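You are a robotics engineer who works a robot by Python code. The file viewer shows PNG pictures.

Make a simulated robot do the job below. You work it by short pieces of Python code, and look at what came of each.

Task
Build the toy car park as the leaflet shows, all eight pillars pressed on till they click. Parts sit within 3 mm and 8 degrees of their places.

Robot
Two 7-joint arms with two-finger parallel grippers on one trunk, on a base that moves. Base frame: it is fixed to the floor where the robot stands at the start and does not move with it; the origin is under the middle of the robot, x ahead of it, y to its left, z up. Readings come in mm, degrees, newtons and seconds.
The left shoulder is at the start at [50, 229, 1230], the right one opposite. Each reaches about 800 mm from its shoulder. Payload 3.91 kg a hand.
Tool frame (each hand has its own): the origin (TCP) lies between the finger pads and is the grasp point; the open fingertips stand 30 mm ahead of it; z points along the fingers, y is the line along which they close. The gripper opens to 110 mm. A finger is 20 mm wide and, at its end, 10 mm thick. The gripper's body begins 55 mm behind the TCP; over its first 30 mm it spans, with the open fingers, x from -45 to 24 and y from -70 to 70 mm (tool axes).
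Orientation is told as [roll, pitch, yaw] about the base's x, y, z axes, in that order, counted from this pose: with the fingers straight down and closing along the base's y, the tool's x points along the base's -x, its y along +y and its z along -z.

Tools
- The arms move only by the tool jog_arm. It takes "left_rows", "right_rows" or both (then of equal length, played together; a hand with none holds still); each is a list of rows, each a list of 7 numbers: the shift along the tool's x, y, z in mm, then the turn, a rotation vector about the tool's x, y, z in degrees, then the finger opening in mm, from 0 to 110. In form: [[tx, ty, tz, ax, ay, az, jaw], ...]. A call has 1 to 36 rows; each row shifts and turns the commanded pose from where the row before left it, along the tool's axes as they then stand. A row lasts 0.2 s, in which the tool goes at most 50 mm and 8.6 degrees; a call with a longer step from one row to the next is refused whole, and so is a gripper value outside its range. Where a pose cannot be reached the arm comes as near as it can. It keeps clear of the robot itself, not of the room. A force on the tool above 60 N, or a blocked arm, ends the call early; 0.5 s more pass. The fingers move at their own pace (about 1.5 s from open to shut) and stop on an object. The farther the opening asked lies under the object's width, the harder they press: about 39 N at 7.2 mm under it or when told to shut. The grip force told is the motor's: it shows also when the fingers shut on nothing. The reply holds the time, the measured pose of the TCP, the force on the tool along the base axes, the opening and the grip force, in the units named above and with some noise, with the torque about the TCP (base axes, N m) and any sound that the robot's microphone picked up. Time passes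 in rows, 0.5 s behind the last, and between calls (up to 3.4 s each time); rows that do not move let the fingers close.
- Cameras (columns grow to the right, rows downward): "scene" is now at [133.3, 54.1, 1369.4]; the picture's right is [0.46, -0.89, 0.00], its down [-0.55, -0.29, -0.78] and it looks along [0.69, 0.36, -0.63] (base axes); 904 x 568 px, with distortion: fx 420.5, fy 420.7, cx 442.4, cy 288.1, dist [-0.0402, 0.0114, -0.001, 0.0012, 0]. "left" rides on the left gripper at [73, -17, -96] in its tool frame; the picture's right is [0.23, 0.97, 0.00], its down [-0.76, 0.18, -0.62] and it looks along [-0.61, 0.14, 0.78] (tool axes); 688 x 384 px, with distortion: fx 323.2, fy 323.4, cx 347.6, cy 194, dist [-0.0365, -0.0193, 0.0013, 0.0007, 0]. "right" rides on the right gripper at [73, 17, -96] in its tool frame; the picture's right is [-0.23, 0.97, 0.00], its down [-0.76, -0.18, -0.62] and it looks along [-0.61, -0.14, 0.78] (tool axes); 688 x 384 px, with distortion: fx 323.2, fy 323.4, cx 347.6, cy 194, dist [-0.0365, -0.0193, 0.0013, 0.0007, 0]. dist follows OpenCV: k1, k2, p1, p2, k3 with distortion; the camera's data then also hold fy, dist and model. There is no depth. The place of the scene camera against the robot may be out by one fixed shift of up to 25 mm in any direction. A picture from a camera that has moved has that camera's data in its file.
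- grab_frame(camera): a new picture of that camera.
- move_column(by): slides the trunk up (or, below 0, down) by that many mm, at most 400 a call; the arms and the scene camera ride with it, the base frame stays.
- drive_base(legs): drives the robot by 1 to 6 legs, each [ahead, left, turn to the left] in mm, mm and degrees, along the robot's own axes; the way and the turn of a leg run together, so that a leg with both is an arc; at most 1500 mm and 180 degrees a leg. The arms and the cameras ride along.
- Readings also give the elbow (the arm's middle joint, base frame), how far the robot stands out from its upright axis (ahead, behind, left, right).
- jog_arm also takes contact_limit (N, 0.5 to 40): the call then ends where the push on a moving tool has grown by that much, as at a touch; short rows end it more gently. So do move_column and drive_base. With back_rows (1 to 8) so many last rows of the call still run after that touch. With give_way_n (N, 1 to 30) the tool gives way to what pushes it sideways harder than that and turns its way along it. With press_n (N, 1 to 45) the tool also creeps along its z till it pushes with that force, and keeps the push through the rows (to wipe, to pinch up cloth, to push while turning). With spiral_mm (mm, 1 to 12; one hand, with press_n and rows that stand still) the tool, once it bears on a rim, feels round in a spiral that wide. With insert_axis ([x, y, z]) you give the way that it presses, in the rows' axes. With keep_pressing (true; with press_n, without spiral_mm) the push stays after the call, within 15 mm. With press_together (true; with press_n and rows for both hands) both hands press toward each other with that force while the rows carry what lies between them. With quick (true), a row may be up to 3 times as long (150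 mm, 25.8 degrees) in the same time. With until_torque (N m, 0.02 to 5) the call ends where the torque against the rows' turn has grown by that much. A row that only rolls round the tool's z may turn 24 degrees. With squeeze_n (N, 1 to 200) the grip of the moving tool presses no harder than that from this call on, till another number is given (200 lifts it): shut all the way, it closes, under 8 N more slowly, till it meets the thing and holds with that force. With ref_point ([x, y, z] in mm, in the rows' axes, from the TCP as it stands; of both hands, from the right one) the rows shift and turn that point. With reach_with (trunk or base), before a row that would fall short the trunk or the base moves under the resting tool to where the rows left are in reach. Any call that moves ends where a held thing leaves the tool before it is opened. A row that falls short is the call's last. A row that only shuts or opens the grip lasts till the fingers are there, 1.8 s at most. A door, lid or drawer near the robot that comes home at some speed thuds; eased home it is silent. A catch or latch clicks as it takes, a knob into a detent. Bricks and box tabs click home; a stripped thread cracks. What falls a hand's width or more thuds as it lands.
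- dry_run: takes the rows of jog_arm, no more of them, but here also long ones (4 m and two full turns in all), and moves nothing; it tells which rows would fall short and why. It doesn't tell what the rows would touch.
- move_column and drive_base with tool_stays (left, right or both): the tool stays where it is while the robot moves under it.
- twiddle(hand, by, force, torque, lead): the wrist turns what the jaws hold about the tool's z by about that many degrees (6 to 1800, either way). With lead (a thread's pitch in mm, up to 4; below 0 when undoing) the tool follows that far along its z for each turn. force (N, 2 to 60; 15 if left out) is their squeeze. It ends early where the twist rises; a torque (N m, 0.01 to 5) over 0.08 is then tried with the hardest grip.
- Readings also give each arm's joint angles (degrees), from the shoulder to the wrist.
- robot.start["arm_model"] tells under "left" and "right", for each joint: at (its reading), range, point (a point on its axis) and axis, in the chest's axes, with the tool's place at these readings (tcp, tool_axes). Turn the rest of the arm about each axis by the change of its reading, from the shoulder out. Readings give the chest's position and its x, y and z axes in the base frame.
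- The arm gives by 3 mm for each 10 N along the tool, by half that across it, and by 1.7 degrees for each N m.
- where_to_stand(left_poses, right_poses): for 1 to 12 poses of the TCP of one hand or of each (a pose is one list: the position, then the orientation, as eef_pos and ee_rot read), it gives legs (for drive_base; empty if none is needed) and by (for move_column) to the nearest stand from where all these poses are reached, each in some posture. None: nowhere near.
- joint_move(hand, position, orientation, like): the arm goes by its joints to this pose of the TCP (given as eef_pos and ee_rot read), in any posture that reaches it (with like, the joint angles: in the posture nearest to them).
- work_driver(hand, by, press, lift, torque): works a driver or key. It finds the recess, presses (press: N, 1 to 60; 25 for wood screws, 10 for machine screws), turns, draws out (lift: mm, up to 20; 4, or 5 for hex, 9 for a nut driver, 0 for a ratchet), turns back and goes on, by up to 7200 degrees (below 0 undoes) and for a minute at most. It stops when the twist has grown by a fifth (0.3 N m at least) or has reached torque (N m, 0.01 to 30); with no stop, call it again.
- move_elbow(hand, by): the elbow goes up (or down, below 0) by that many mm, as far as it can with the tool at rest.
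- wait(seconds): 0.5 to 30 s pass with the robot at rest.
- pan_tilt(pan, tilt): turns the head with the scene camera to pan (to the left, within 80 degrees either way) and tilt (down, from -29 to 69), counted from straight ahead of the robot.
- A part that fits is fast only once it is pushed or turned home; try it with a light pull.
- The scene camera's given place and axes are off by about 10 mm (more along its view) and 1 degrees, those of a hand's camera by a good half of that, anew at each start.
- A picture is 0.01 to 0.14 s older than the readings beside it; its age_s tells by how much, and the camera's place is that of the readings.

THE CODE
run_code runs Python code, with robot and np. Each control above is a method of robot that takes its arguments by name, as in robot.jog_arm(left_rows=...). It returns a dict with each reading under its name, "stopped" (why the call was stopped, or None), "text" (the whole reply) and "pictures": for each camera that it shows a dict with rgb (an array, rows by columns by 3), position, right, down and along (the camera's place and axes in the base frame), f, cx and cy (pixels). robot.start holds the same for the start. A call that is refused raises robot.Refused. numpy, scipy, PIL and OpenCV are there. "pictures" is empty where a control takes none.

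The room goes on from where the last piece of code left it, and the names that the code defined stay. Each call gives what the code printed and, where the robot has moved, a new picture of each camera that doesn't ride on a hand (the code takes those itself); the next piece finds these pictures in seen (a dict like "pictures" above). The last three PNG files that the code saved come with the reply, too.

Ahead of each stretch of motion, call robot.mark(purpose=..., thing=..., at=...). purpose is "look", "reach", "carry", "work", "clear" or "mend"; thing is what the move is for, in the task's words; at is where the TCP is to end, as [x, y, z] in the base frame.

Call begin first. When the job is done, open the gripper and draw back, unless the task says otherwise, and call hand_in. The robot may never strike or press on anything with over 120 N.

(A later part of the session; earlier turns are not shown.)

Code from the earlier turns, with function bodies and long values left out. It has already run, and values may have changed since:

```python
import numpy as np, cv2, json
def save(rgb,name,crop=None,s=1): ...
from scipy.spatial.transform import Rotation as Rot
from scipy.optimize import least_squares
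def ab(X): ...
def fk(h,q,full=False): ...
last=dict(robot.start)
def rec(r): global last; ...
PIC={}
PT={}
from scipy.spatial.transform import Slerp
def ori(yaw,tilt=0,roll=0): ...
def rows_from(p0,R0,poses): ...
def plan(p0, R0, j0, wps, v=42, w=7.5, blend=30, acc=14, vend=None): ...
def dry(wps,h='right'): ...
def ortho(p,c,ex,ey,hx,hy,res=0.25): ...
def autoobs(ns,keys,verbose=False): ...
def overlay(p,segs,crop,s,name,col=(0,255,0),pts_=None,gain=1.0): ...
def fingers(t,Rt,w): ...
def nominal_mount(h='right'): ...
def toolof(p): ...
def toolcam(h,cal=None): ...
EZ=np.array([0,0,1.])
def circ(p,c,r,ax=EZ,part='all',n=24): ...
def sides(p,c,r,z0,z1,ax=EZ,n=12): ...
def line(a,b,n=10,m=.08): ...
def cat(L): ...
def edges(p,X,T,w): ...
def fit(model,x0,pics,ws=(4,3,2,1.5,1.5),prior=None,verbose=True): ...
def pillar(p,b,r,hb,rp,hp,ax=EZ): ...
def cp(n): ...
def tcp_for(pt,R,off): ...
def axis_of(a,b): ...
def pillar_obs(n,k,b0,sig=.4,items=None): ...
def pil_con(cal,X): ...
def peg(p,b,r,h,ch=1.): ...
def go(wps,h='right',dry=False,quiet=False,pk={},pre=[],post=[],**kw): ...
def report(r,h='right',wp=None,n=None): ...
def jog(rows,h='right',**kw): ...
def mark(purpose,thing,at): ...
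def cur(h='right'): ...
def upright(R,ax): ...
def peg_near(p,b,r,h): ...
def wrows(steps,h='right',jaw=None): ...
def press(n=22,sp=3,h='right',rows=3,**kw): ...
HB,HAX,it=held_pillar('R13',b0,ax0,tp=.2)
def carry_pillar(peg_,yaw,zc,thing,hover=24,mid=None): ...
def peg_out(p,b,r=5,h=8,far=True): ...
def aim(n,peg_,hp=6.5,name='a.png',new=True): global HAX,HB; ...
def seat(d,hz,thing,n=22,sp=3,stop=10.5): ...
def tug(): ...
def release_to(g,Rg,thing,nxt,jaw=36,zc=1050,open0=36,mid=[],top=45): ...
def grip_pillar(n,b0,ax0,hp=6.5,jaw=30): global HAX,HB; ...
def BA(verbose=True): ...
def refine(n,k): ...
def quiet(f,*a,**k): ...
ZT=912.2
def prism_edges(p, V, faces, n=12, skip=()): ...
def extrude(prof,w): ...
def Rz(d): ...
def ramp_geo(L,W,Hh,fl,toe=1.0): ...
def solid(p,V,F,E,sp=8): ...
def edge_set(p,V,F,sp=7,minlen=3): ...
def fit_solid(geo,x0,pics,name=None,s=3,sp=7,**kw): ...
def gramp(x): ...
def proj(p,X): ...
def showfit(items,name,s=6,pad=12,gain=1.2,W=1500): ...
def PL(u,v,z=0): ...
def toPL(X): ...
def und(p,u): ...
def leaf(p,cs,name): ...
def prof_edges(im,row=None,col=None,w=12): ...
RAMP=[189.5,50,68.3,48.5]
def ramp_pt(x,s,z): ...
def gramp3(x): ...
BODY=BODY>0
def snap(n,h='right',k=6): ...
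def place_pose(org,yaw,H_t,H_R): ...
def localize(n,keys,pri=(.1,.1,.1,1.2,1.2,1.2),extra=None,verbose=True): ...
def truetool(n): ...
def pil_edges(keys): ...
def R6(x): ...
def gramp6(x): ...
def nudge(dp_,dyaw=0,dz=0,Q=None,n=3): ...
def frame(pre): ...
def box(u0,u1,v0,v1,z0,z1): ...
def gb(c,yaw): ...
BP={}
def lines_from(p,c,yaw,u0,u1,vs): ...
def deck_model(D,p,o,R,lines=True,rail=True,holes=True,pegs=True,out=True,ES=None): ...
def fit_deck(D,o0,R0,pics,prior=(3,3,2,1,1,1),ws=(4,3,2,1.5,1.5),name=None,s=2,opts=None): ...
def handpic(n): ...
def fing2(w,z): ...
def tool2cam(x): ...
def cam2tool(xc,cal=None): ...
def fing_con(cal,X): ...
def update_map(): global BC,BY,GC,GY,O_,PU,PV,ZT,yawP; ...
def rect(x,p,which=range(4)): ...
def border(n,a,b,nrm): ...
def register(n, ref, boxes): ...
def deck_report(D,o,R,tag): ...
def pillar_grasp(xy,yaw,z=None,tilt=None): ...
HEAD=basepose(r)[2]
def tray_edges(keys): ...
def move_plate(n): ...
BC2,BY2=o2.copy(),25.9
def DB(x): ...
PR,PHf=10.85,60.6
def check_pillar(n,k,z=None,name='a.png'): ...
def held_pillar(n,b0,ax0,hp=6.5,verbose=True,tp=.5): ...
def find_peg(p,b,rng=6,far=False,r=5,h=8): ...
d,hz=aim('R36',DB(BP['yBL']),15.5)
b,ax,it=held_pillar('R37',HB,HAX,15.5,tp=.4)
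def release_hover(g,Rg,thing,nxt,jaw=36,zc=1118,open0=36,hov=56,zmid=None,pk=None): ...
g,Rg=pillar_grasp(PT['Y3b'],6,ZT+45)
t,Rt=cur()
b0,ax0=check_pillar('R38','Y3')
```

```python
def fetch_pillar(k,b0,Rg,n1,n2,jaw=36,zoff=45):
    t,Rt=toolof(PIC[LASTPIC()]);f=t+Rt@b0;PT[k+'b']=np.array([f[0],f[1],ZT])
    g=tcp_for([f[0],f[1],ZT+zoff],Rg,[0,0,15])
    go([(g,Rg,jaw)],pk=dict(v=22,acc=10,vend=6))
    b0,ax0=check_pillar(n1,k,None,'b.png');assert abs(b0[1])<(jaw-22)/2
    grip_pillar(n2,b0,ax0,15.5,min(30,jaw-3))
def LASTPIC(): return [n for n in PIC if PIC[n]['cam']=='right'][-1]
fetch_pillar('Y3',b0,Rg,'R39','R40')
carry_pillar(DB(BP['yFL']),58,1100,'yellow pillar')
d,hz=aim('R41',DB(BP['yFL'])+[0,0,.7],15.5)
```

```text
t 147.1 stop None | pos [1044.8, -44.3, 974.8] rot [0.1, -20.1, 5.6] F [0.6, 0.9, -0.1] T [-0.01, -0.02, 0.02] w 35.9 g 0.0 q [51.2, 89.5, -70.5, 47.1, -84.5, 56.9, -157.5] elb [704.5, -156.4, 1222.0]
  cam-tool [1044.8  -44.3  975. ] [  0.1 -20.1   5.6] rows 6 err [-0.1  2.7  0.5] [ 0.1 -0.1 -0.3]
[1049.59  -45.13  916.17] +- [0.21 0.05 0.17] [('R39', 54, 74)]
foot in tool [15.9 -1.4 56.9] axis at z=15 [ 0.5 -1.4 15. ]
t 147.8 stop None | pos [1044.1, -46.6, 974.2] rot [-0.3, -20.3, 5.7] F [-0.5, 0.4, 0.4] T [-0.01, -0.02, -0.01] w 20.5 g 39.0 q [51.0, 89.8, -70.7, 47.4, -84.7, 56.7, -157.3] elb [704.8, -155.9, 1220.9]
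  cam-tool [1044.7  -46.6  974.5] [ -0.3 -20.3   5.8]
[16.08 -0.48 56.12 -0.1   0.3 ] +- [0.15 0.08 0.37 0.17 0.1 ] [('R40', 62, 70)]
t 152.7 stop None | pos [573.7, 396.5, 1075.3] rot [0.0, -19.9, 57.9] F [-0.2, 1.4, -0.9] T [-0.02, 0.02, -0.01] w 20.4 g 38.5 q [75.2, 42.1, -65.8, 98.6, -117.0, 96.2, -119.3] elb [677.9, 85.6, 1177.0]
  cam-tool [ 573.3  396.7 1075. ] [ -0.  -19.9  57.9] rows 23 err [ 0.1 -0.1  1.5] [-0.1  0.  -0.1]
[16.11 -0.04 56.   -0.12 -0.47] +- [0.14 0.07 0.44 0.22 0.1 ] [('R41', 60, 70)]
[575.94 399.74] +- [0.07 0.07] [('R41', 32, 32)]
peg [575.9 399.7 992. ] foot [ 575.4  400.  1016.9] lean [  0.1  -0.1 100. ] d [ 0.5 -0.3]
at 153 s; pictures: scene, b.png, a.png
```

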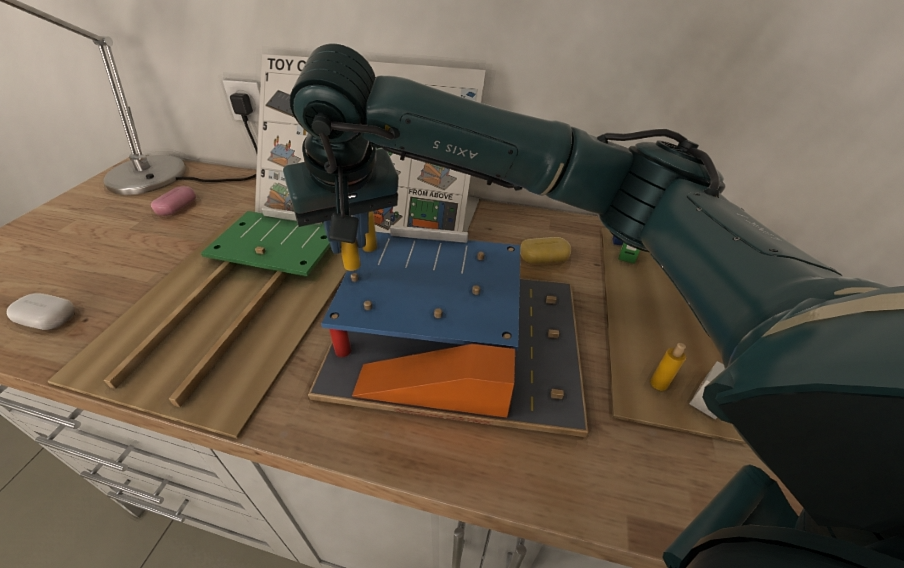

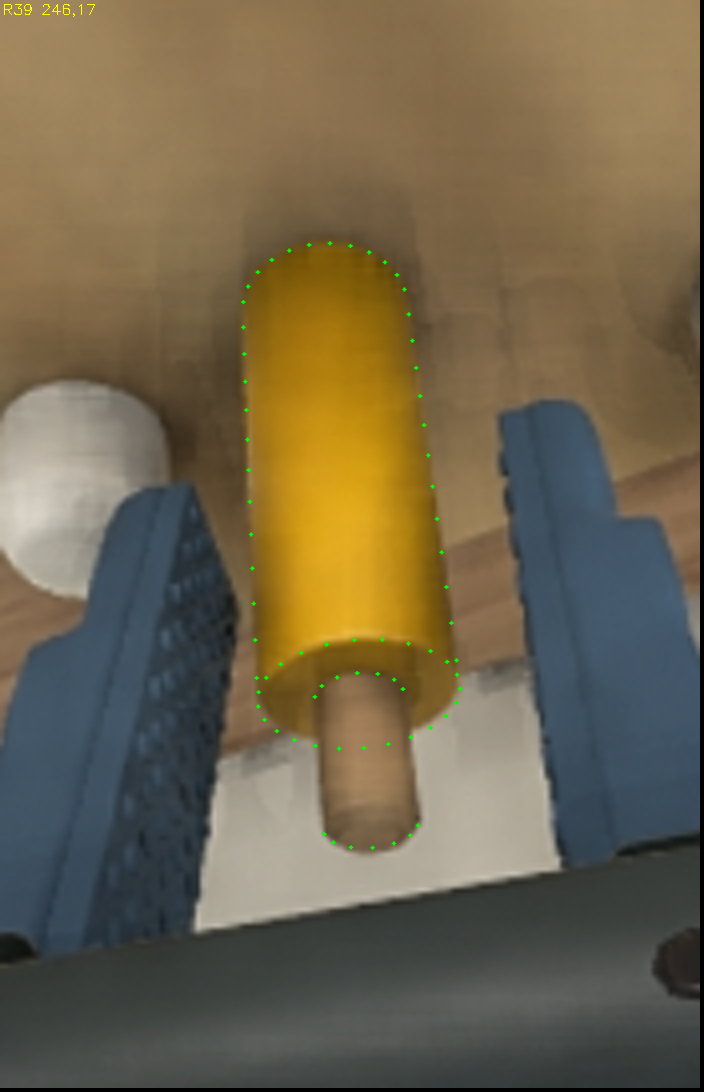

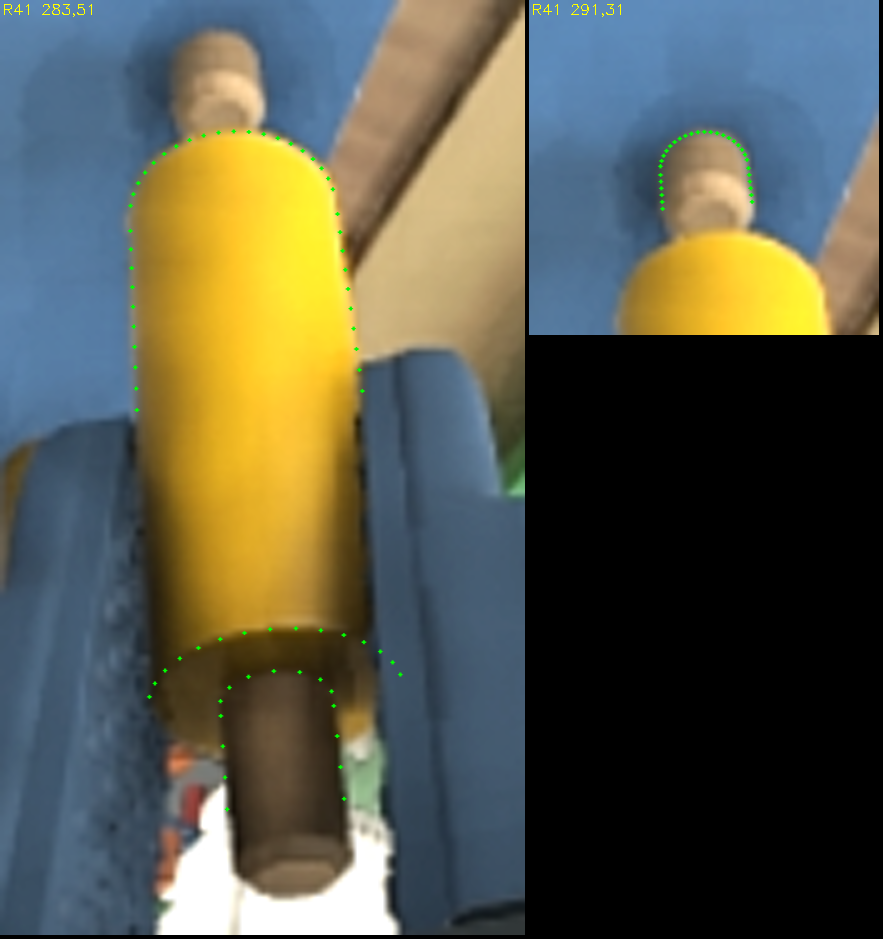

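```python
r=seat(d,hz,'yellow pillar')
assert 'snap' in r['text']
def gramp3(x):
    V,F=ramp_geo(*RAMP);return V@Rz(x[2]).T+[x[0],x[1],x[3]],F
xb=fit_solid(gramp3,[891,-87,21.5,ZT],[cp(n) for n in['R23','R1','R3','R4']],None,sp=4,ws=(4,3,2,1.5),prior=[5,5,2,.3])
m=lambda x,p:cat([sides(p,np.array([*x,ZT]),PR,45,58),circ(p,np.array([*x,ZT+PHf]),PR),circ(p,np.array([*x,ZT+PHf]),4.8,EZ,'near',14),sides(p,np.array([*x,ZT+PHf]),4.8,2,13,n=4)])
ps=[cp(n) for n in['R4','R5','R23']];y4=fit(m,PT['Y4'][:2],ps);showfit([(p,m(y4,p)[0]) for p in ps],'a.png')
PT['Y4b']=np.array([*y4,ZT]);print('in ramp frame',Rz(-xb[2])@(PT['Y4b']-[xb[0],xb[1],ZT]))
g,Rg=pillar_grasp(PT['Y4b'],18,ZT+46)
t,Rt=cur();dry([(t+[0,0,65],Rt,36),(g+[0,0,56],Rg,36),(g,Rg,36)])
```

```text
t 153.8 stop None | pos [572.9, 396.2, 1059.7] rot [0.0, -19.9, 57.9] F [0.5, 0.6, 0.3] T [-0.02, -0.02, 0.0] w 20.4 g 39.2 q [73.7, 42.5, -66.5, 98.9, -118.0, 94.5, -119.0] elb [676.6, 81.7, 1169.5]
  cam-tool [ 573.5  395.9 1060. ] [ -0.  -19.9  58. ]
t 156.3 stop stopped in row 3 (right hand): it sank and bears again, or is held from two sides; the commanded pose is now the measured one | pos [571.7, 396.5, 1049.7] rot [-0.1, -20.3, 57.9] F [-0.6, -1.5, 1.5] T [-0.07, 0.03, -0.01] w 20.4 g 39.1 q [72.9, 42.7, -67.1, 99.1, -119.0, 93.3, -118.6] elb [674.7, 77.9, 1164.5]
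  cam-tool [ 572.5  396.9 1050. ] [ -0.1 -20.3  58. ]
   ['the right tool went since the first touch: [-0.3, -0.3, -0.8]', 'heard: snap', 'stopped in row 3 (right hand): it sank and bears again, or is held from two sides; the commanded pose is now the measured one']
foot [574.9 400.5 991.9]
[891.45 -86.66  21.1  916.12] +- [0.11 0.1  0.05 0.13] [('R23', 43, 202), ('R1', 171, 214), ('R3', 82, 214), ('R4', 29, 202)]
[ 883.5  -153.44] +- [0.04 0.05] [('R4', 55, 63), ('R5', 36, 63), ('R23', 28, 63)]
in ramp frame [-31.5 -59.4   0. ]
every row is in reach
at 156 s; pictures: scene, a.png
```

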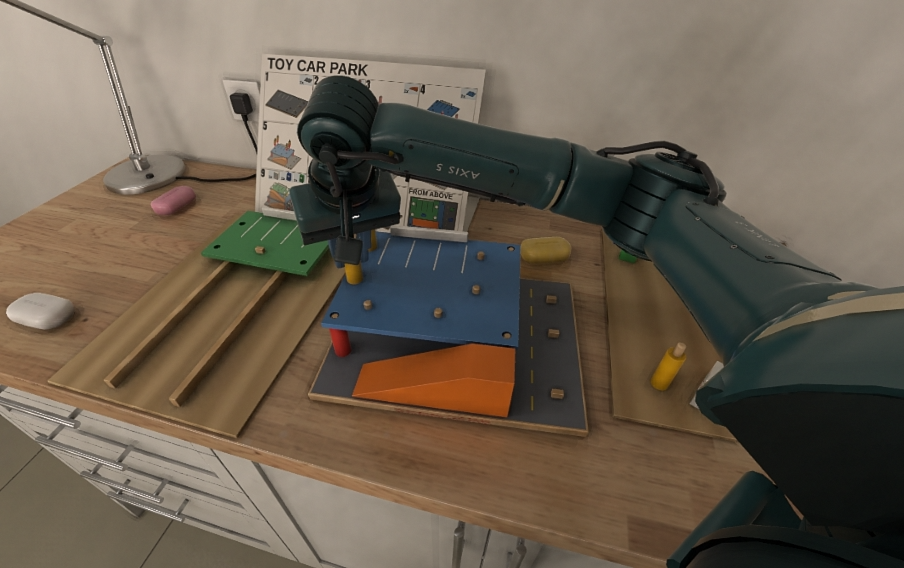

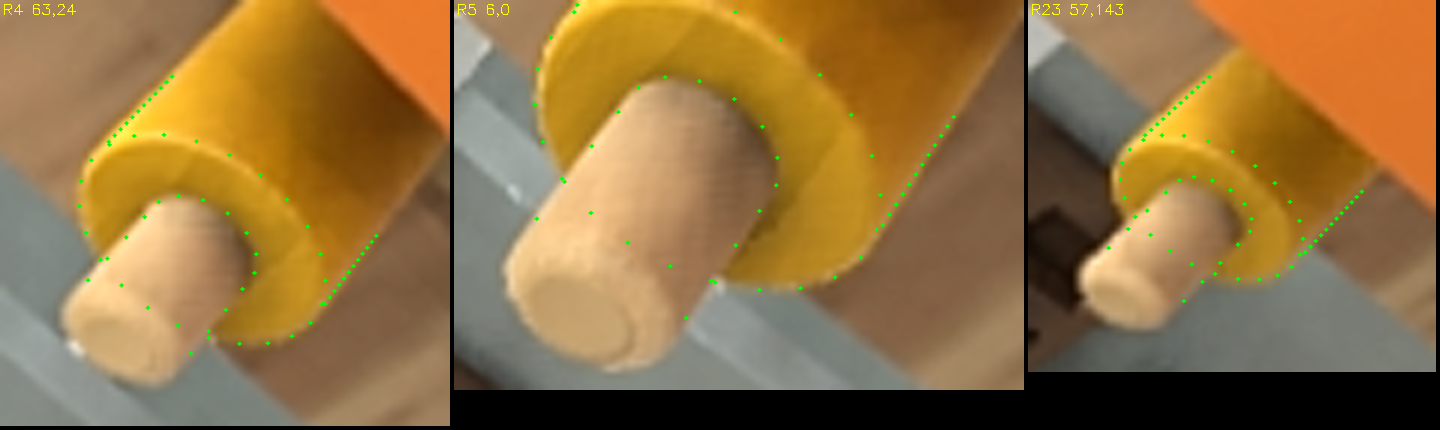

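```python
g,Rg=pillar_grasp(PT['Y4b'],20,ZT+55)
t,Rt=cur();rr=dry([(t+[0,0,65],Rt,36),(g+[0,0,48],Rg,32),(g,Rg,32)]);assert 'every row' in rr['text']
release_hover(g,Rg,'yellow pillar','yellow pillar',jaw=32,hov=46)
b0,ax0=check_pillar('R42','Y4')
```

```text
every row is in reach
t 156.9 stop None | pos [574.1, 396.5, 1048.5] rot [-0.1, -20.3, 57.9] F [-0.2, 0.0, 0.3] T [0.0, 0.02, -0.02] w 35.5 g 0.1 q [72.8, 42.7, -67.2, 98.9, -119.1, 93.1, -118.7] elb [674.7, 77.9, 1164.5]
  cam-tool [ 574.1  397.1 1048.9] [ -0.  -20.3  57.9]
t 161.5 stop None | pos [878.2, -156.6, 1031.7] rot [0.2, -20.0, 20.1] F [0.2, -0.2, -0.2] T [-0.03, 0.0, -0.07] w 31.2 g 0.0 q [75.4, 133.2, -91.2, 99.9, -87.7, 57.3, -163.0] elb [566.7, -331.9, 1279.2]
  cam-tool [ 878.1 -156.2 1031.5] [  0.2 -20.   20.2] rows 21 err [-0.6 -1.   1. ] [0.1 0.1 0.2]
[ 883.82 -153.7   915.86] +- [0.24 0.06 0.33] [('R42', 60, 74)]
foot in tool [ 33.7   0.  110.8] axis at z=15 [-1.2  0.3 15. ]
at 161 s; pictures: scene, a.png
```

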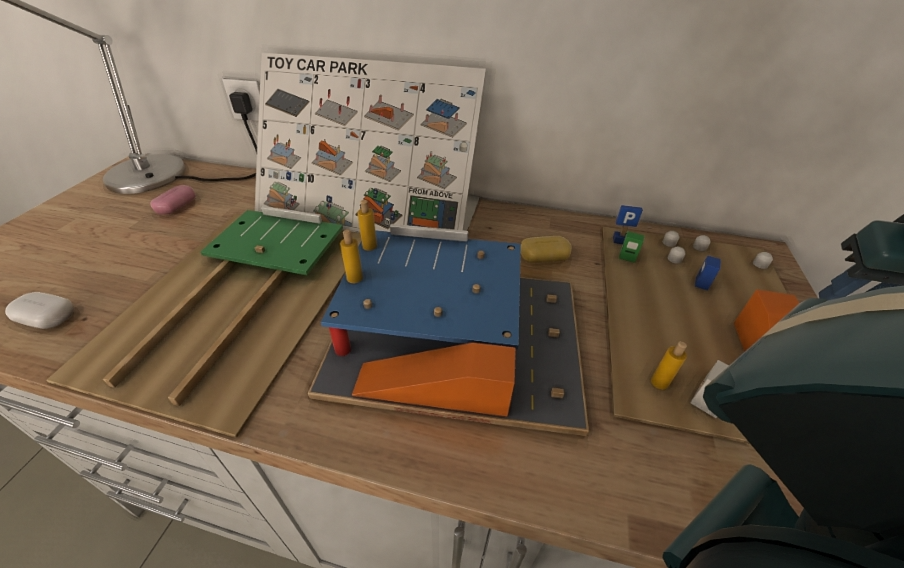

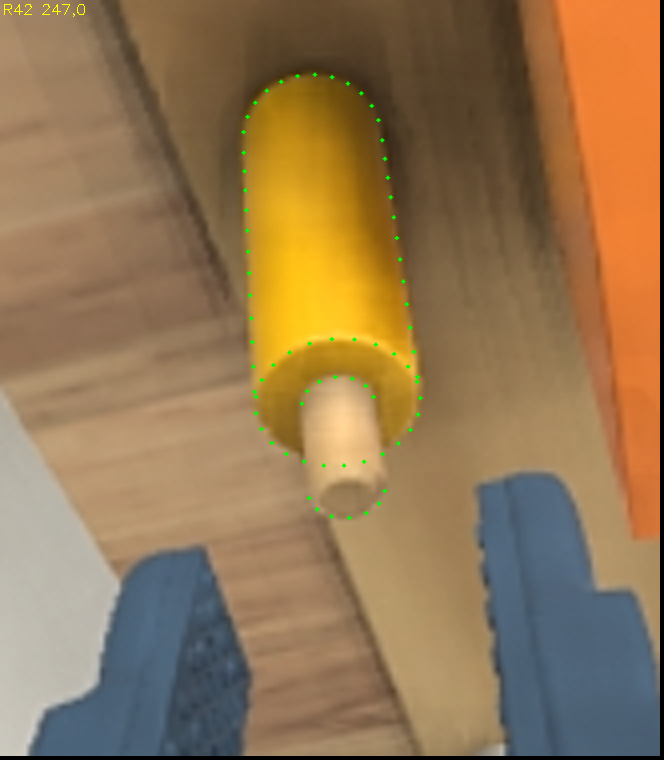

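```python
fetch_pillar('Y4',b0+[0,-.6,0],Rg,'R43','R44',jaw=32,zoff=54.5)
carry_pillar(DB(BP['yBR']),42,1110,'yellow pillar')
d,hz=aim('R45',DB(BP['yBR'])+[0,0,.6],15.5)
```

```text
t 162.9 stop None | pos [878.5, -155.2, 983.7] rot [-0.3, -20.0, 20.0] F [-0.4, 0.1, 0.1] T [0.03, 0.04, 0.02] w 31.2 g 0.0 q [77.5, 130.5, -100.0, 99.0, -92.1, 50.5, -160.1] elb [579.0, -323.8, 1267.0]
  cam-tool [ 879.  -154.9  984.3] [ -0.4 -20.   20. ] rows 5 err [-0.2  1.1  0.3] [-0.3 -0.1 -0.1]
[ 883.7  -153.39  916.26] +- [0.21 0.05 0.2 ] [('R43', 54, 74)]
foot in tool [18.7  0.2 65.6] axis at z=15 [ 0.2 -0.1 15. ]
t 163.4 stop None | pos [878.6, -155.1, 983.5] rot [-0.3, -20.0, 20.0] F [0.4, -0.8, 0.0] T [0.02, 0.0, 0.01] w 20.4 g 38.6 q [77.4, 130.5, -100.0, 99.0, -92.1, 50.4, -160.1] elb [579.0, -323.8, 1267.0]
  cam-tool [ 879.1 -154.8  984.1] [ -0.4 -20.   20. ]
[18.78  0.13 65.05 -0.21  0.14] +- [0.13 0.08 0.41 0.17 0.09] [('R44', 67, 70)]
t 167.6 stop None | pos [713.1, 281.4, 1083.0] rot [0.2, -19.7, 41.6] F [0.8, -1.0, -0.1] T [0.0, -0.01, 0.01] w 20.4 g 39.0 q [63.4, 67.4, -51.5, 106.4, -113.4, 95.9, -121.0] elb [715.3, -49.2, 1182.1]
  cam-tool [ 713.3  281.1 1083.3] [  0.2 -19.8  41.7] rows 19 err [1.2 1.  0.4] [-0.   0.3 -0.3]
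[18.91  0.2  64.58 -0.28  0.09] +- [0.13 0.07 0.45 0.2  0.09] [('R45', 64, 70)]
[713.81 283.96] +- [0.08 0.07] [('R45', 31, 32)]
peg [713.8 284.  991.9] foot [ 716.   284.1 1016.2] lean [  0.1  -0.6 100. ] d [-2.2 -0.1]
at 168 s; pictures: scene, b.png, a.png
```

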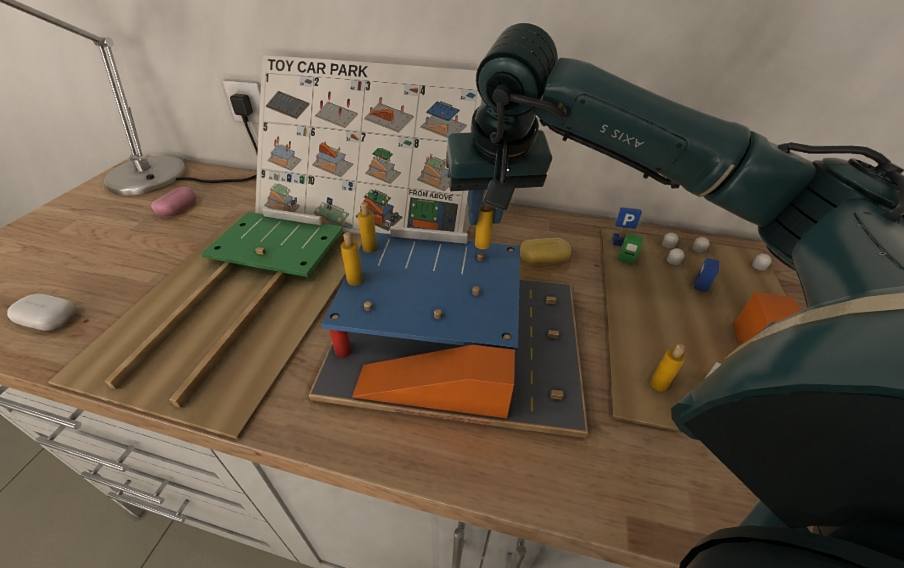

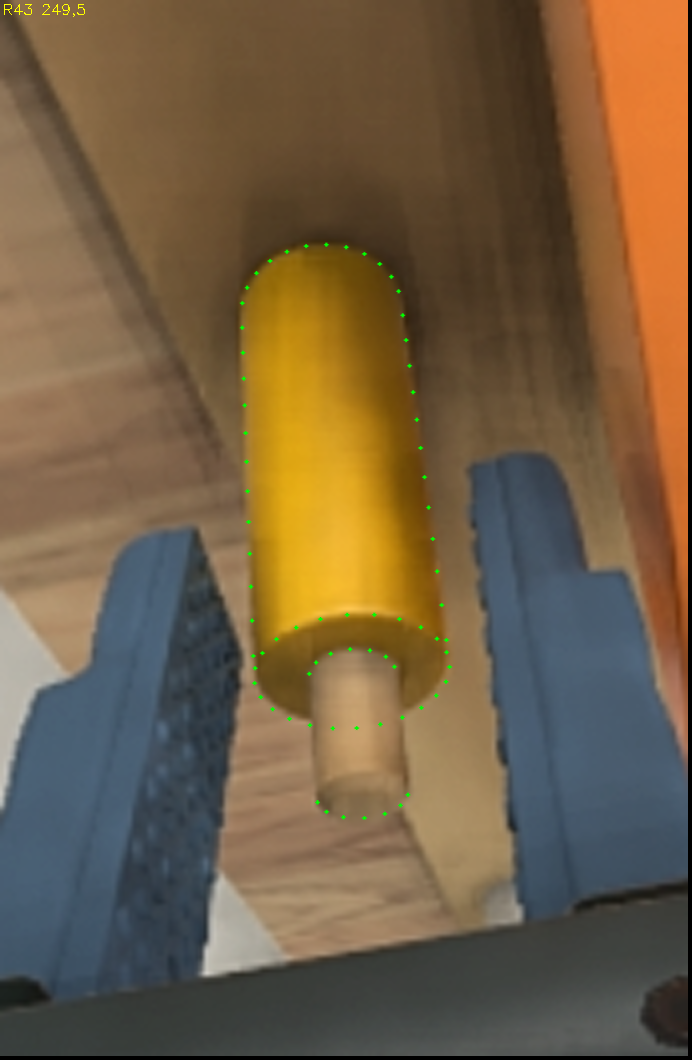

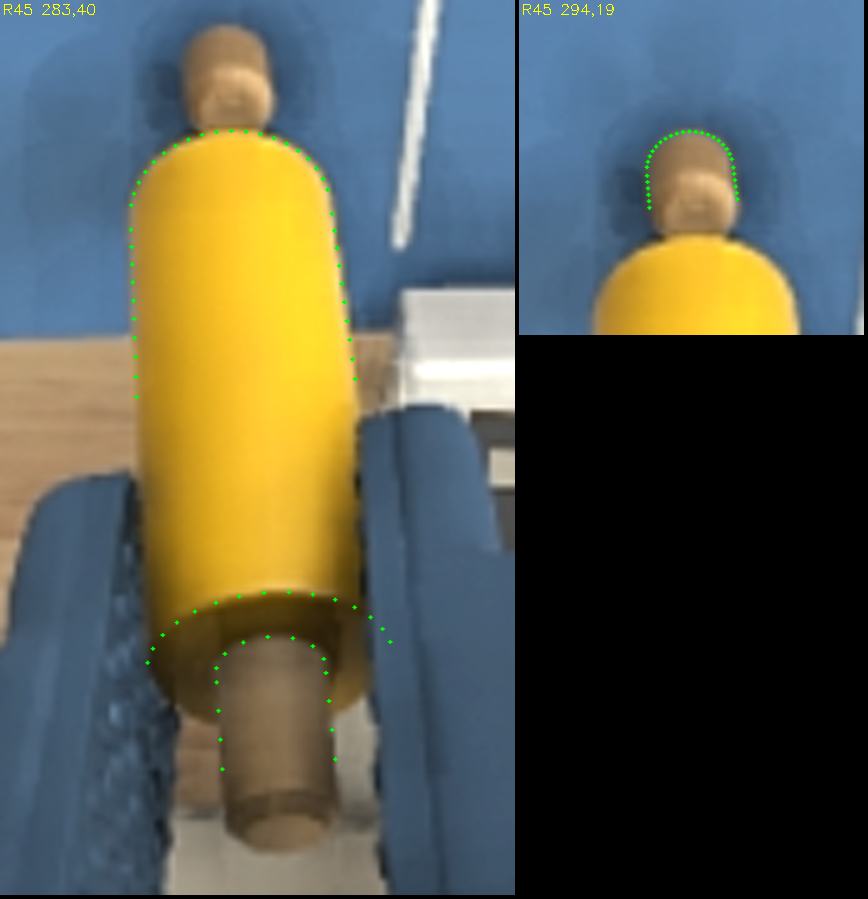

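```python
r=seat(d,hz,'yellow pillar')
assert 'snap' in r['text']
TILT=10
g,Rg=pillar_grasp(PT['Y1b'],15,ZT+45)
t,Rt=cur();rr=dry([(t+[0,0,65],Rt,36),(g+[0,0,56],Rg,32),(g,Rg,32)]);assert 'every row' in rr['text']
release_hover(g,Rg,'yellow pillar','yellow pillar',jaw=35,hov=56,zc=1120)
b0,ax0=check_pillar('R46','Y1');save(PIC['R46']['rgb'],'c.png',None,2)
```

```text
t 168.7 stop None | pos [710.8, 279.8, 1069.6] rot [0.3, -19.7, 41.6] F [0.1, -0.1, -0.5] T [0.05, -0.01, 0.03] w 20.4 g 38.7 q [62.8, 68.1, -53.8, 107.1, -113.9, 93.2, -119.8] elb [717.5, -51.9, 1180.2]
  cam-tool [ 710.9  280.1 1070.1] [  0.3 -19.7  41.6]
t 170.8 stop stopped in row 3 (right hand): it sank and bears again, or is held from two sides; the commanded pose is now the measured one | pos [712.1, 280.5, 1060.5] rot [-0.1, -20.1, 41.8] F [-0.4, -0.5, 1.0] T [-0.01, 0.05, 0.03] w 20.4 g 38.9 q [61.7, 68.1, -54.4, 107.2, -115.1, 92.0, -119.5] elb [715.4, -52.8, 1178.3]
  cam-tool [ 711.8  281.1 1060.3] [ -0.1 -20.1  41.8]
   ['the right tool went since the first touch: [0.1, 0.3, -0.8]', 'heard: snap', 'stopped in row 3 (right hand): it sank and bears again, or is held from two sides; the commanded pose is now the measured one']
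foot [715.1 284.1 993.2]
every row is in reach
t 171.4 stop None | pos [712.0, 280.4, 1058.7] rot [-0.1, -20.1, 41.8] F [-0.7, 0.5, -0.3] T [-0.01, 0.02, 0.03] w 36.4 g 0.0 q [61.5, 68.1, -54.4, 107.3, -115.1, 91.8, -119.5] elb [715.8, -56.8, 1177.8]
  cam-tool [ 711.9  280.8 1058.4] [ -0.1 -20.1  41.8]
t 174.4 stop None | pos [705.9, 1.9, 1032.2] rot [0.0, -10.0, 14.9] F [-0.8, 0.4, -0.2] T [0.0, 0.01, -0.01] w 34.7 g 0.0 q [58.4, 123.8, -74.7, 134.9, -95.8, 66.2, -109.3] elb [613.3, -284.0, 1321.8]
  cam-tool [ 706.     2.  1031.9] [  0.  -10.   14.9] rows 13 err [-0.2 -0.1  0.7] [ 0.  -0.  -0.1]
[708.73   2.78 915.83] +- [0.24 0.05 0.42] [('R46', 57, 74)]
foot in tool [ 17.4   0.  114.8] axis at z=15 [-0.3  0.1 15. ]
at 174 s; pictures: scene, a.png, c.png
```

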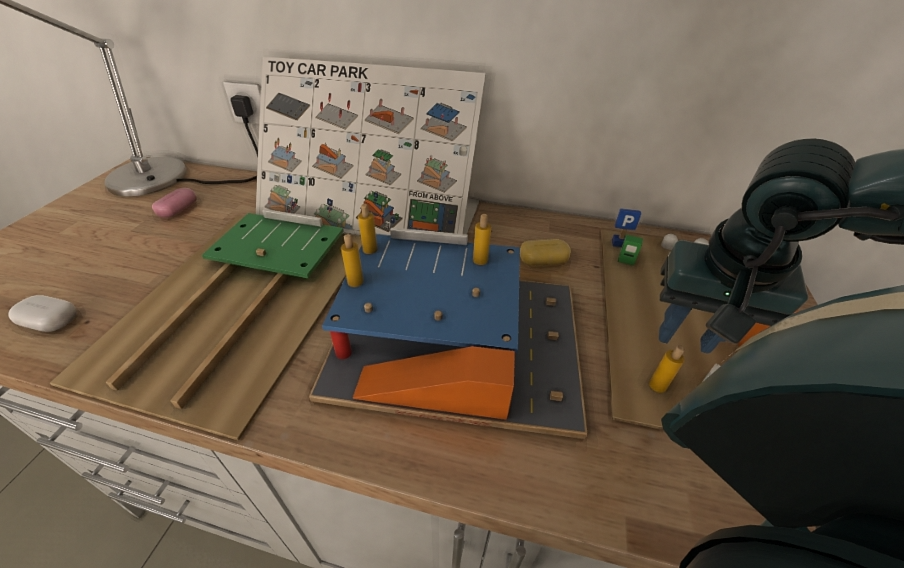

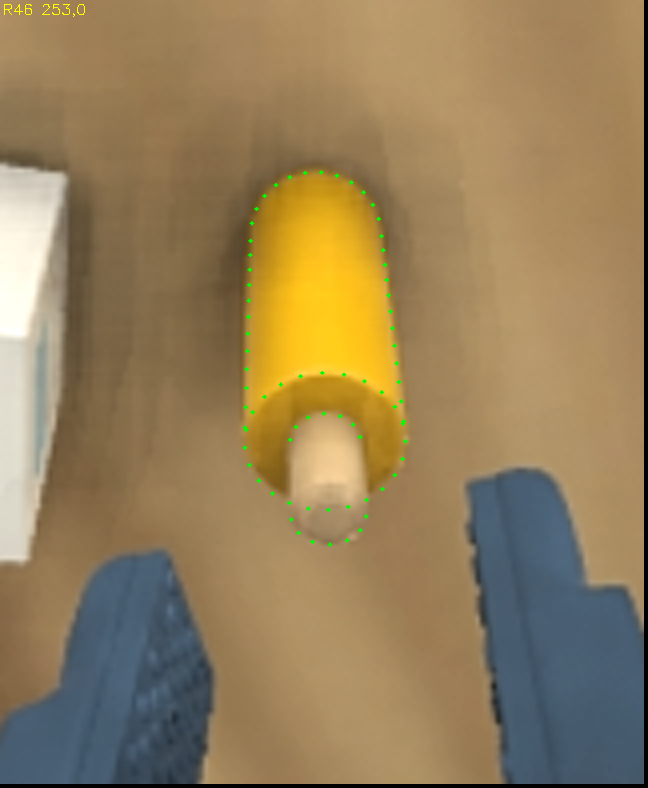

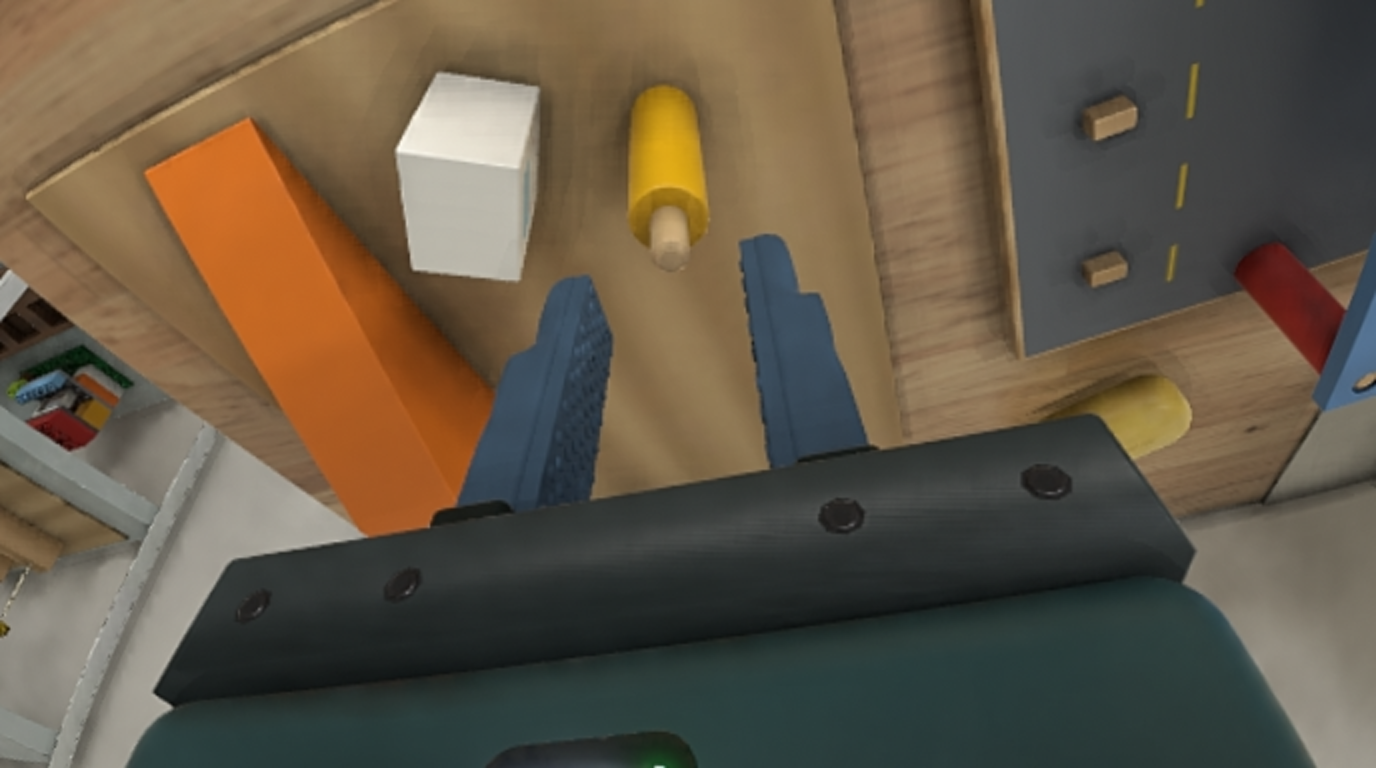

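```python
fetch_pillar('Y1',b0,Rg,'R47','R48',jaw=35)
carry_pillar(DB(BP['yFR']),42,1100,'yellow pillar')
d,hz=aim('R49',DB(BP['yFR'])+[0,0,.8],15.5)
```

```text
t 175.9 stop None | pos [706.0, 1.6, 975.0] rot [-0.1, -9.9, 14.9] F [-0.6, 1.0, 0.4] T [-0.02, -0.02, -0.01] w 34.7 g 0.2 q [55.5, 118.8, -83.9, 133.2, -106.2, 58.3, -103.5] elb [636.2, -266.4, 1308.5]
  cam-tool [705.5   1.6 975.1] [-0.1 -9.9 15. ] rows 6 err [-0.7 -0.5 -0.1] [-0.1  0.1 -0. ]
[708.14   2.57 915.49] +- [0.18 0.04 0.2 ] [('R47', 59, 74)]
foot in tool [ 7.5  0.3 59.2] axis at z=15 [-0.2  0.2 15. ]
t 176.7 stop None | pos [706.0, 1.6, 975.0] rot [-0.1, -9.9, 14.9] F [0.2, 0.3, -0.2] T [-0.03, 0.0, 0.01] w 20.3 g 39.1 q [55.5, 118.8, -83.9, 133.2, -106.2, 58.3, -103.5] elb [636.2, -266.4, 1308.5]
  cam-tool [705.5   1.6 975. ] [-0.1 -9.9 15. ]
[ 7.5  -0.33 58.52 -0.1   0.3 ] +- [0.18 0.08 0.47 0.16 0.09] [('R48', 62, 70)]
t 180.0 stop None | pos [645.5, 249.2, 1073.1] rot [0.1, -10.3, 41.9] F [0.2, 0.4, -1.5] T [0.02, 0.0, 0.0] w 20.3 g 39.4 q [58.9, 65.8, -47.6, 115.1, -105.7, 103.7, -111.7] elb [714.9, -46.1, 1173.8]
  cam-tool [ 644.9  249.3 1074.1] [  0.  -10.3  42. ] rows 14 err [-1.4 -0.2 -0.2] [ 0.2 -0.2  0. ]
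[ 7.67 -0.15 58.05 -0.2  -0.07] +- [0.19 0.09 0.53 0.19 0.09] [('R49', 60, 70)]
[647.48 250.55] +- [0.08 0.07] [('R49', 29, 32)]
peg [647.5 250.5 992.1] foot [ 647.1  251.1 1015.6] lean [ -1.1  -0.7 100. ] d [ 0.4 -0.6]
at 180 s; pictures: scene, b.png, a.png
```

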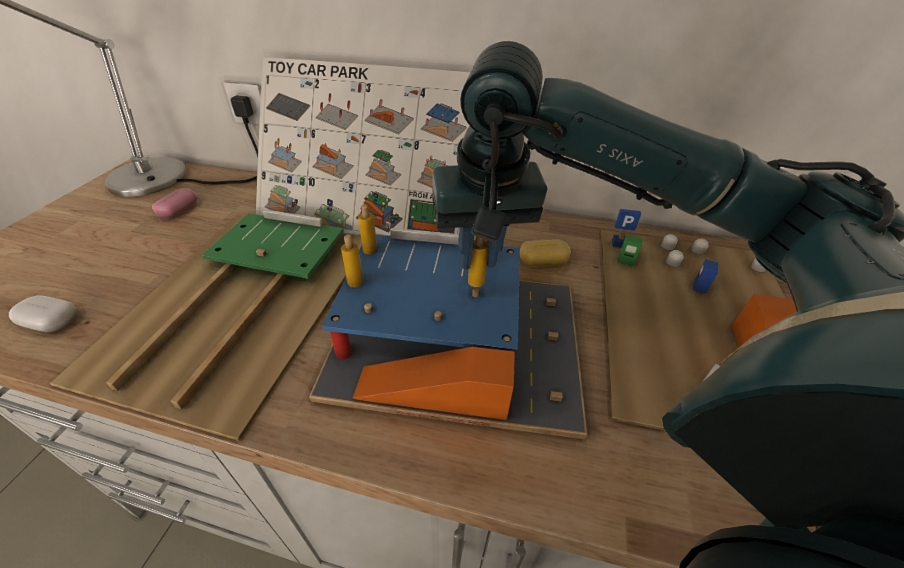

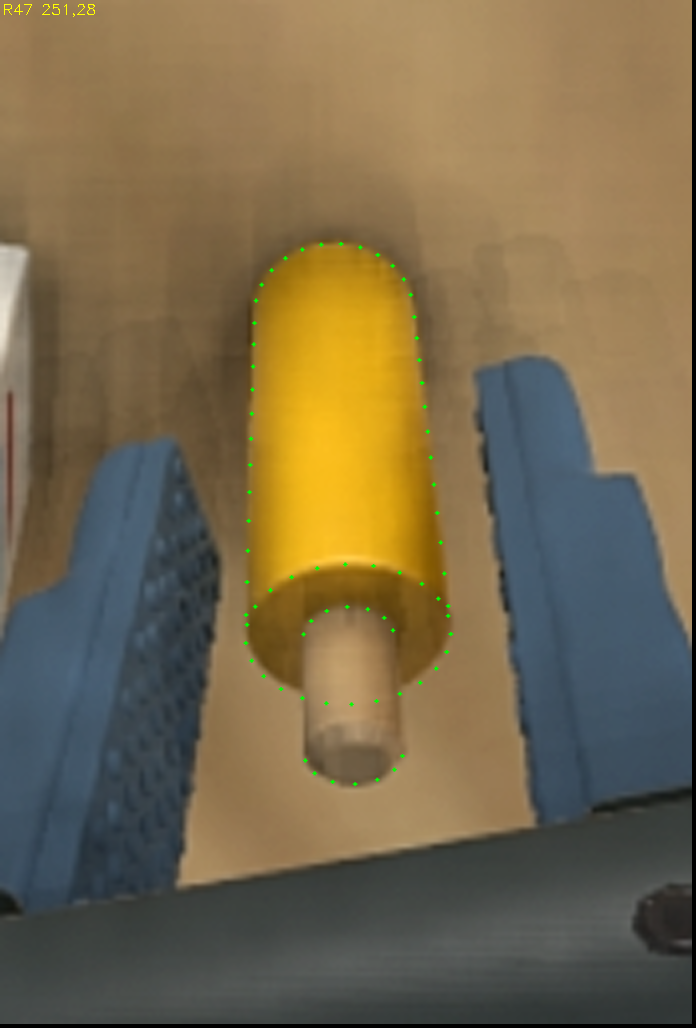

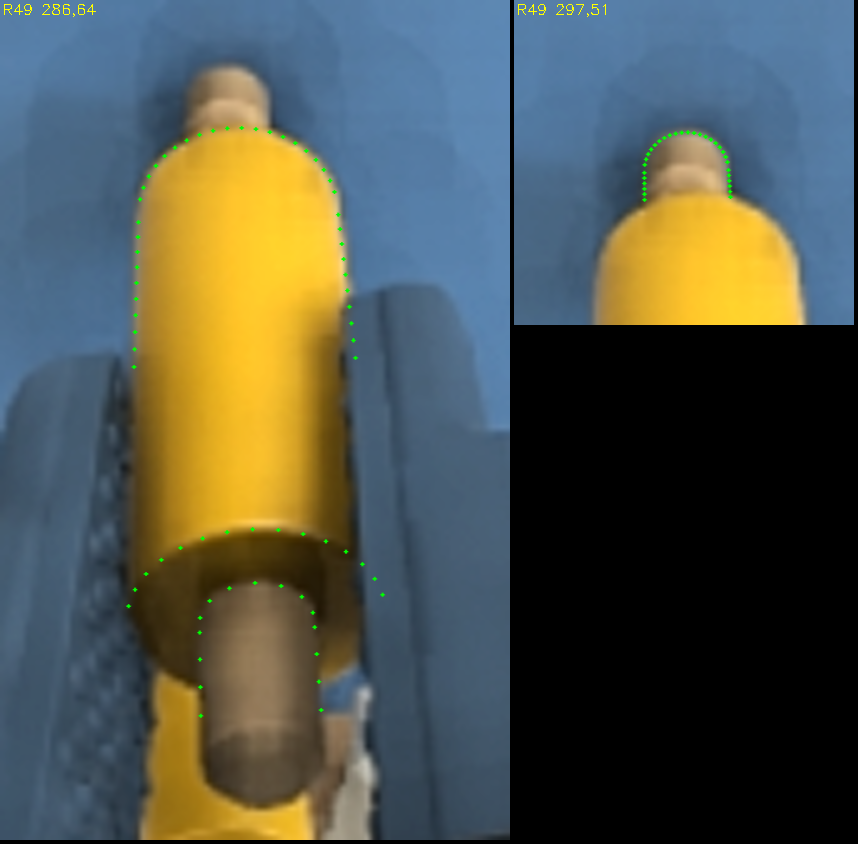

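```python
r=seat(d,hz,'yellow pillar')
assert 'snap' in r['text']
gA=ramp_pt(xb,66,56);RA=ori(xb[2],0);gP=DB([-67.2,28.4,56.5]);RP=ori(BY2+90,0);print(gA,gP)
t,Rt=cur()
w=[(t+[0,0,65],Rt,36),(gA+[0,0,85],RA,70),(gA,RA,70),(gA+[0,0,170],RA,70),(gP+[0,0,95],RP,70),(gP,RP,70)]
rr=dry(w)
def ik_swivel(h,X,R,chest,head,elb_z=None):
    # all postures on the elbow circle, near the present branch
    Rb=Rz(head);Xc=Rb.T@(X-chest);Rc=Rb.T@R;q=np.array(last[h+'_joint angles'],float);out=[]
    for ez in elb_z:
        def f(q):
            x,r,P,A=fk(h,q,True);return np.concatenate([x-Xc,200*Rot.from_matrix(r@Rc.T).as_rotvec(),[.05*(P[3][2]+chest[2]-ez)]])
        s=least_squares(f,q);q=s.x;P=fk(h,q,True)[2];out.append((ez,q.round(0).tolist(),round(np.linalg.norm(s.fun[:6]),1),(Rb@P[3]+chest).round(0).tolist()))
    for o in out: print(o)
ch=np.array(last['chest position'])
for X,R in[(gA,RA),(gP+[0,0,95],RP),(gP,RP)]: ik_swivel('right',X,R,ch,HEAD,[1170,1230,1300]);print()
```

```text
t 180.9 stop None | pos [646.4, 248.4, 1061.8] rot [0.1, -10.3, 41.9] F [0.3, 0.8, -1.1] T [-0.01, -0.02, 0.03] w 20.3 g 39.5 q [57.2, 66.3, -48.2, 115.2, -106.8, 101.7, -111.8] elb [713.9, -51.0, 1170.8]
  cam-tool [ 646.3  248.6 1061.9] [  0.  -10.3  42. ]
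t 183.1 stop stopped in row 3 (right hand): it sank and bears again, or is held from two sides; the commanded pose is now the measured one | pos [647.3, 249.8, 1051.4] rot [0.0, -10.0, 41.9] F [-0.7, -1.6, 1.6] T [-0.05, 0.01, 0.03] w 20.3 g 38.8 q [56.1, 66.3, -48.8, 115.0, -107.6, 100.4, -111.9] elb [710.2, -52.2, 1167.4]
  cam-tool [ 646.8  249.8 1051.3] [ -0.  -10.   41.9]
   ['the right tool went since the first touch: [0.2, 0.0, -0.8]', 'heard: snap', 'stopped in row 3 (right hand): it sank and bears again, or is held from two sides; the commanded pose is now the measured one']
foot [648.8 251.3 992.8]
[ 829.9 -110.4  971.4] [ 562.7  312.1 1047.8]
right hand would fall short: row 5, 6 (row 5: joint 6, 7 at its end (1 is at the shoulder); short by 7.0 mm and 1.0 degrees; another posture of the arm reaches the last pose; with reach_with the robot looks for a place from which the rows are in reach)
(1170, [111.0, 126.0, -110.0, 98.0, -102.0, 89.0, -157.0], np.float64(0.0), [600.0, -304.0, 1170.0])
(1230, [90.0, 123.0, -103.0, 98.0, -92.0, 77.0, -156.0], np.float64(0.0), [610.0, -304.0, 1230.0])
(1300, [62.0, 120.0, -92.0, 98.0, -79.0, 62.0, -157.0], np.float64(0.0), [625.0, -281.0, 1300.0])

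(1170, [71.0, 41.0, -45.0, 101.0, -100.0, 124.0, -176.0], np.float64(0.0), [673.0, 84.0, 1170.0])
(1230, [87.0, 48.0, -68.0, 101.0, -88.0, 110.0, -175.0], np.float64(0.0), [693.0, 61.0, 1230.0])
(1300, [108.0, 50.0, -96.0, 101.0, -77.0, 95.0, -176.0], np.float64(0.0), [693.0, 43.0, 1300.0])

(1170, [70.0, 49.0, -64.0, 104.0, -100.0, 104.0, -176.0], np.float64(0.0), [691.0, 48.0, 1170.0])
(1230, [88.0, 52.0, -87.0, 104.0, -91.0, 92.0, -175.0], np.float64(0.0), [700.0, 44.0, 1230.0])
(1300, [110.0, 49.0, -115.0, 104.0, -80.0, 77.0, -176.0], np.float64(0.0), [691.0, 47.0, 1300.0])
at 183 s; pictures: scene
```

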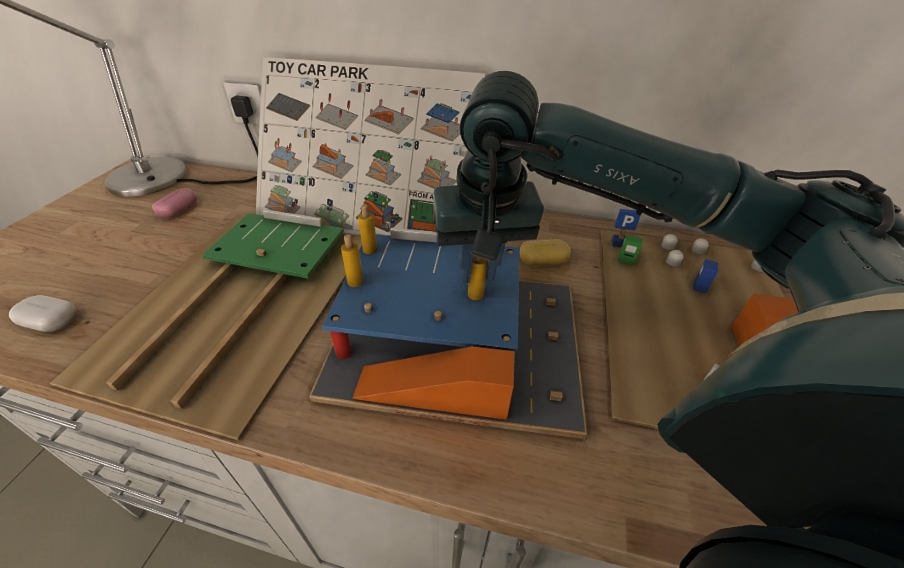

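```python
t,Rt=cur();mark('clear','yellow pillar',t+[0,0,50]);jog([[0,0,0,0,0,0,36]])
r=rec(robot.move_column(by=50));report(r);print(r['chest position'],r['trunk travel left (down, up)'])
RA=ori(xb[2]-180,0);RP=ori(BY2-90,0)
t,Rt=cur()
def yawpath(p0,p1,y0,y1,t0,t1,jaw,n=3): return [(p0+(p1-p0)*k/n,ori(y0+(y1-y0)*k/n,t0+(t1-t0)*k/n),jaw) for k in range(1,n+1)]
hov=gA+[0,0,85]+Rz(xb[2])@[-12,0,0]
p1=t+[0,0,18]
w=[(p1,Rt,36)]+yawpath(p1,np.array([hov[0],hov[1],1085]),42,xb[2]-180,10,0,72)+[(hov,RA,72)]
rr=dry(w+[(gA,RA,72),(gA+[0,0,105],RA,70),(DB([-82,-170,84]),RP,70),(DB([-72,28.4,84]),RP,70),(gP,RP,70)])
go(w,dry=True,pk=dict(v=44,w=8.3,blend=14,vend=12,acc=20))
```

```text
t 183.6 stop None | pos [646.9, 249.3, 1051.0] rot [0.0, -10.0, 41.9] F [0.0, -1.1, -0.3] T [0.01, 0.01, -0.04] w 35.5 g 0.0 q [56.0, 66.3, -48.8, 114.9, -107.7, 100.2, -112.0] elb [710.2, -52.2, 1167.4]
  cam-tool [ 647.2  249.6 1050.7] [ -0.  -10.   41.9]
t 184.8 stop None | pos [646.9, 249.6, 1097.1] rot [-0.1, -10.0, 41.9] F [0.1, 0.0, 0.3] T [-0.02, 0.0, 0.01] w 35.5 g 0.1 q [55.7, 66.3, -48.7, 115.0, -107.9, 100.2, -111.9] elb [711.7, -49.6, 1215.0]
  cam-tool [ 646.7  249.6 1097.8] [ -0.1 -10.1  42. ]
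[177.9, -31.0, 1283.1] [-503.0, 0.0]
every row is in reach
29 every row is in reach
at 185 s; pictures: scene
```

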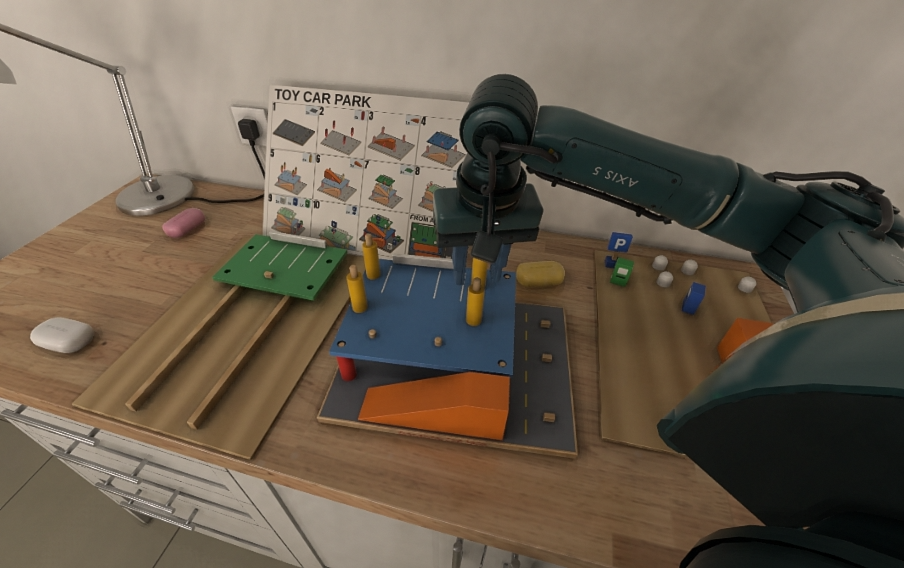

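```python
mark('reach','ramp',gA)
go(w,pk=dict(v=44,w=8.3,blend=14,vend=12,acc=20))
snap('R50');x=fit_solid(gramp3,xb,[cp('R50')],'a.png',s=3,sp=4,ws=(7,5,3,2,1.5),prior=[5,5,2,1]);save(PIC['R50']['rgb'],'b.png',None,2)
```

```text
t 191.1 stop None | pos [817.7, -114.7, 1056.6] rot [0.0, -0.1, -158.9] F [-0.8, -0.3, -0.2] T [-0.02, -0.02, 0.0] w 71.7 g 0.1 q [48.2, 126.0, -83.0, 102.5, -70.3, 58.8, 20.6] elb [610.1, -274.8, 1394.6]
  cam-tool [ 818.  -115.1 1056.3] [  -0.1   -0.1 -158.8] rows 29 err [-0.6 -0.4 -0.2] [0.  0.1 0.1]
[890.42 -86.76  21.26 915.19] +- [0.28 0.1  0.04 0.28] [('R50', 104, 138)]
at 191 s; pictures: scene, a.png, b.png
```

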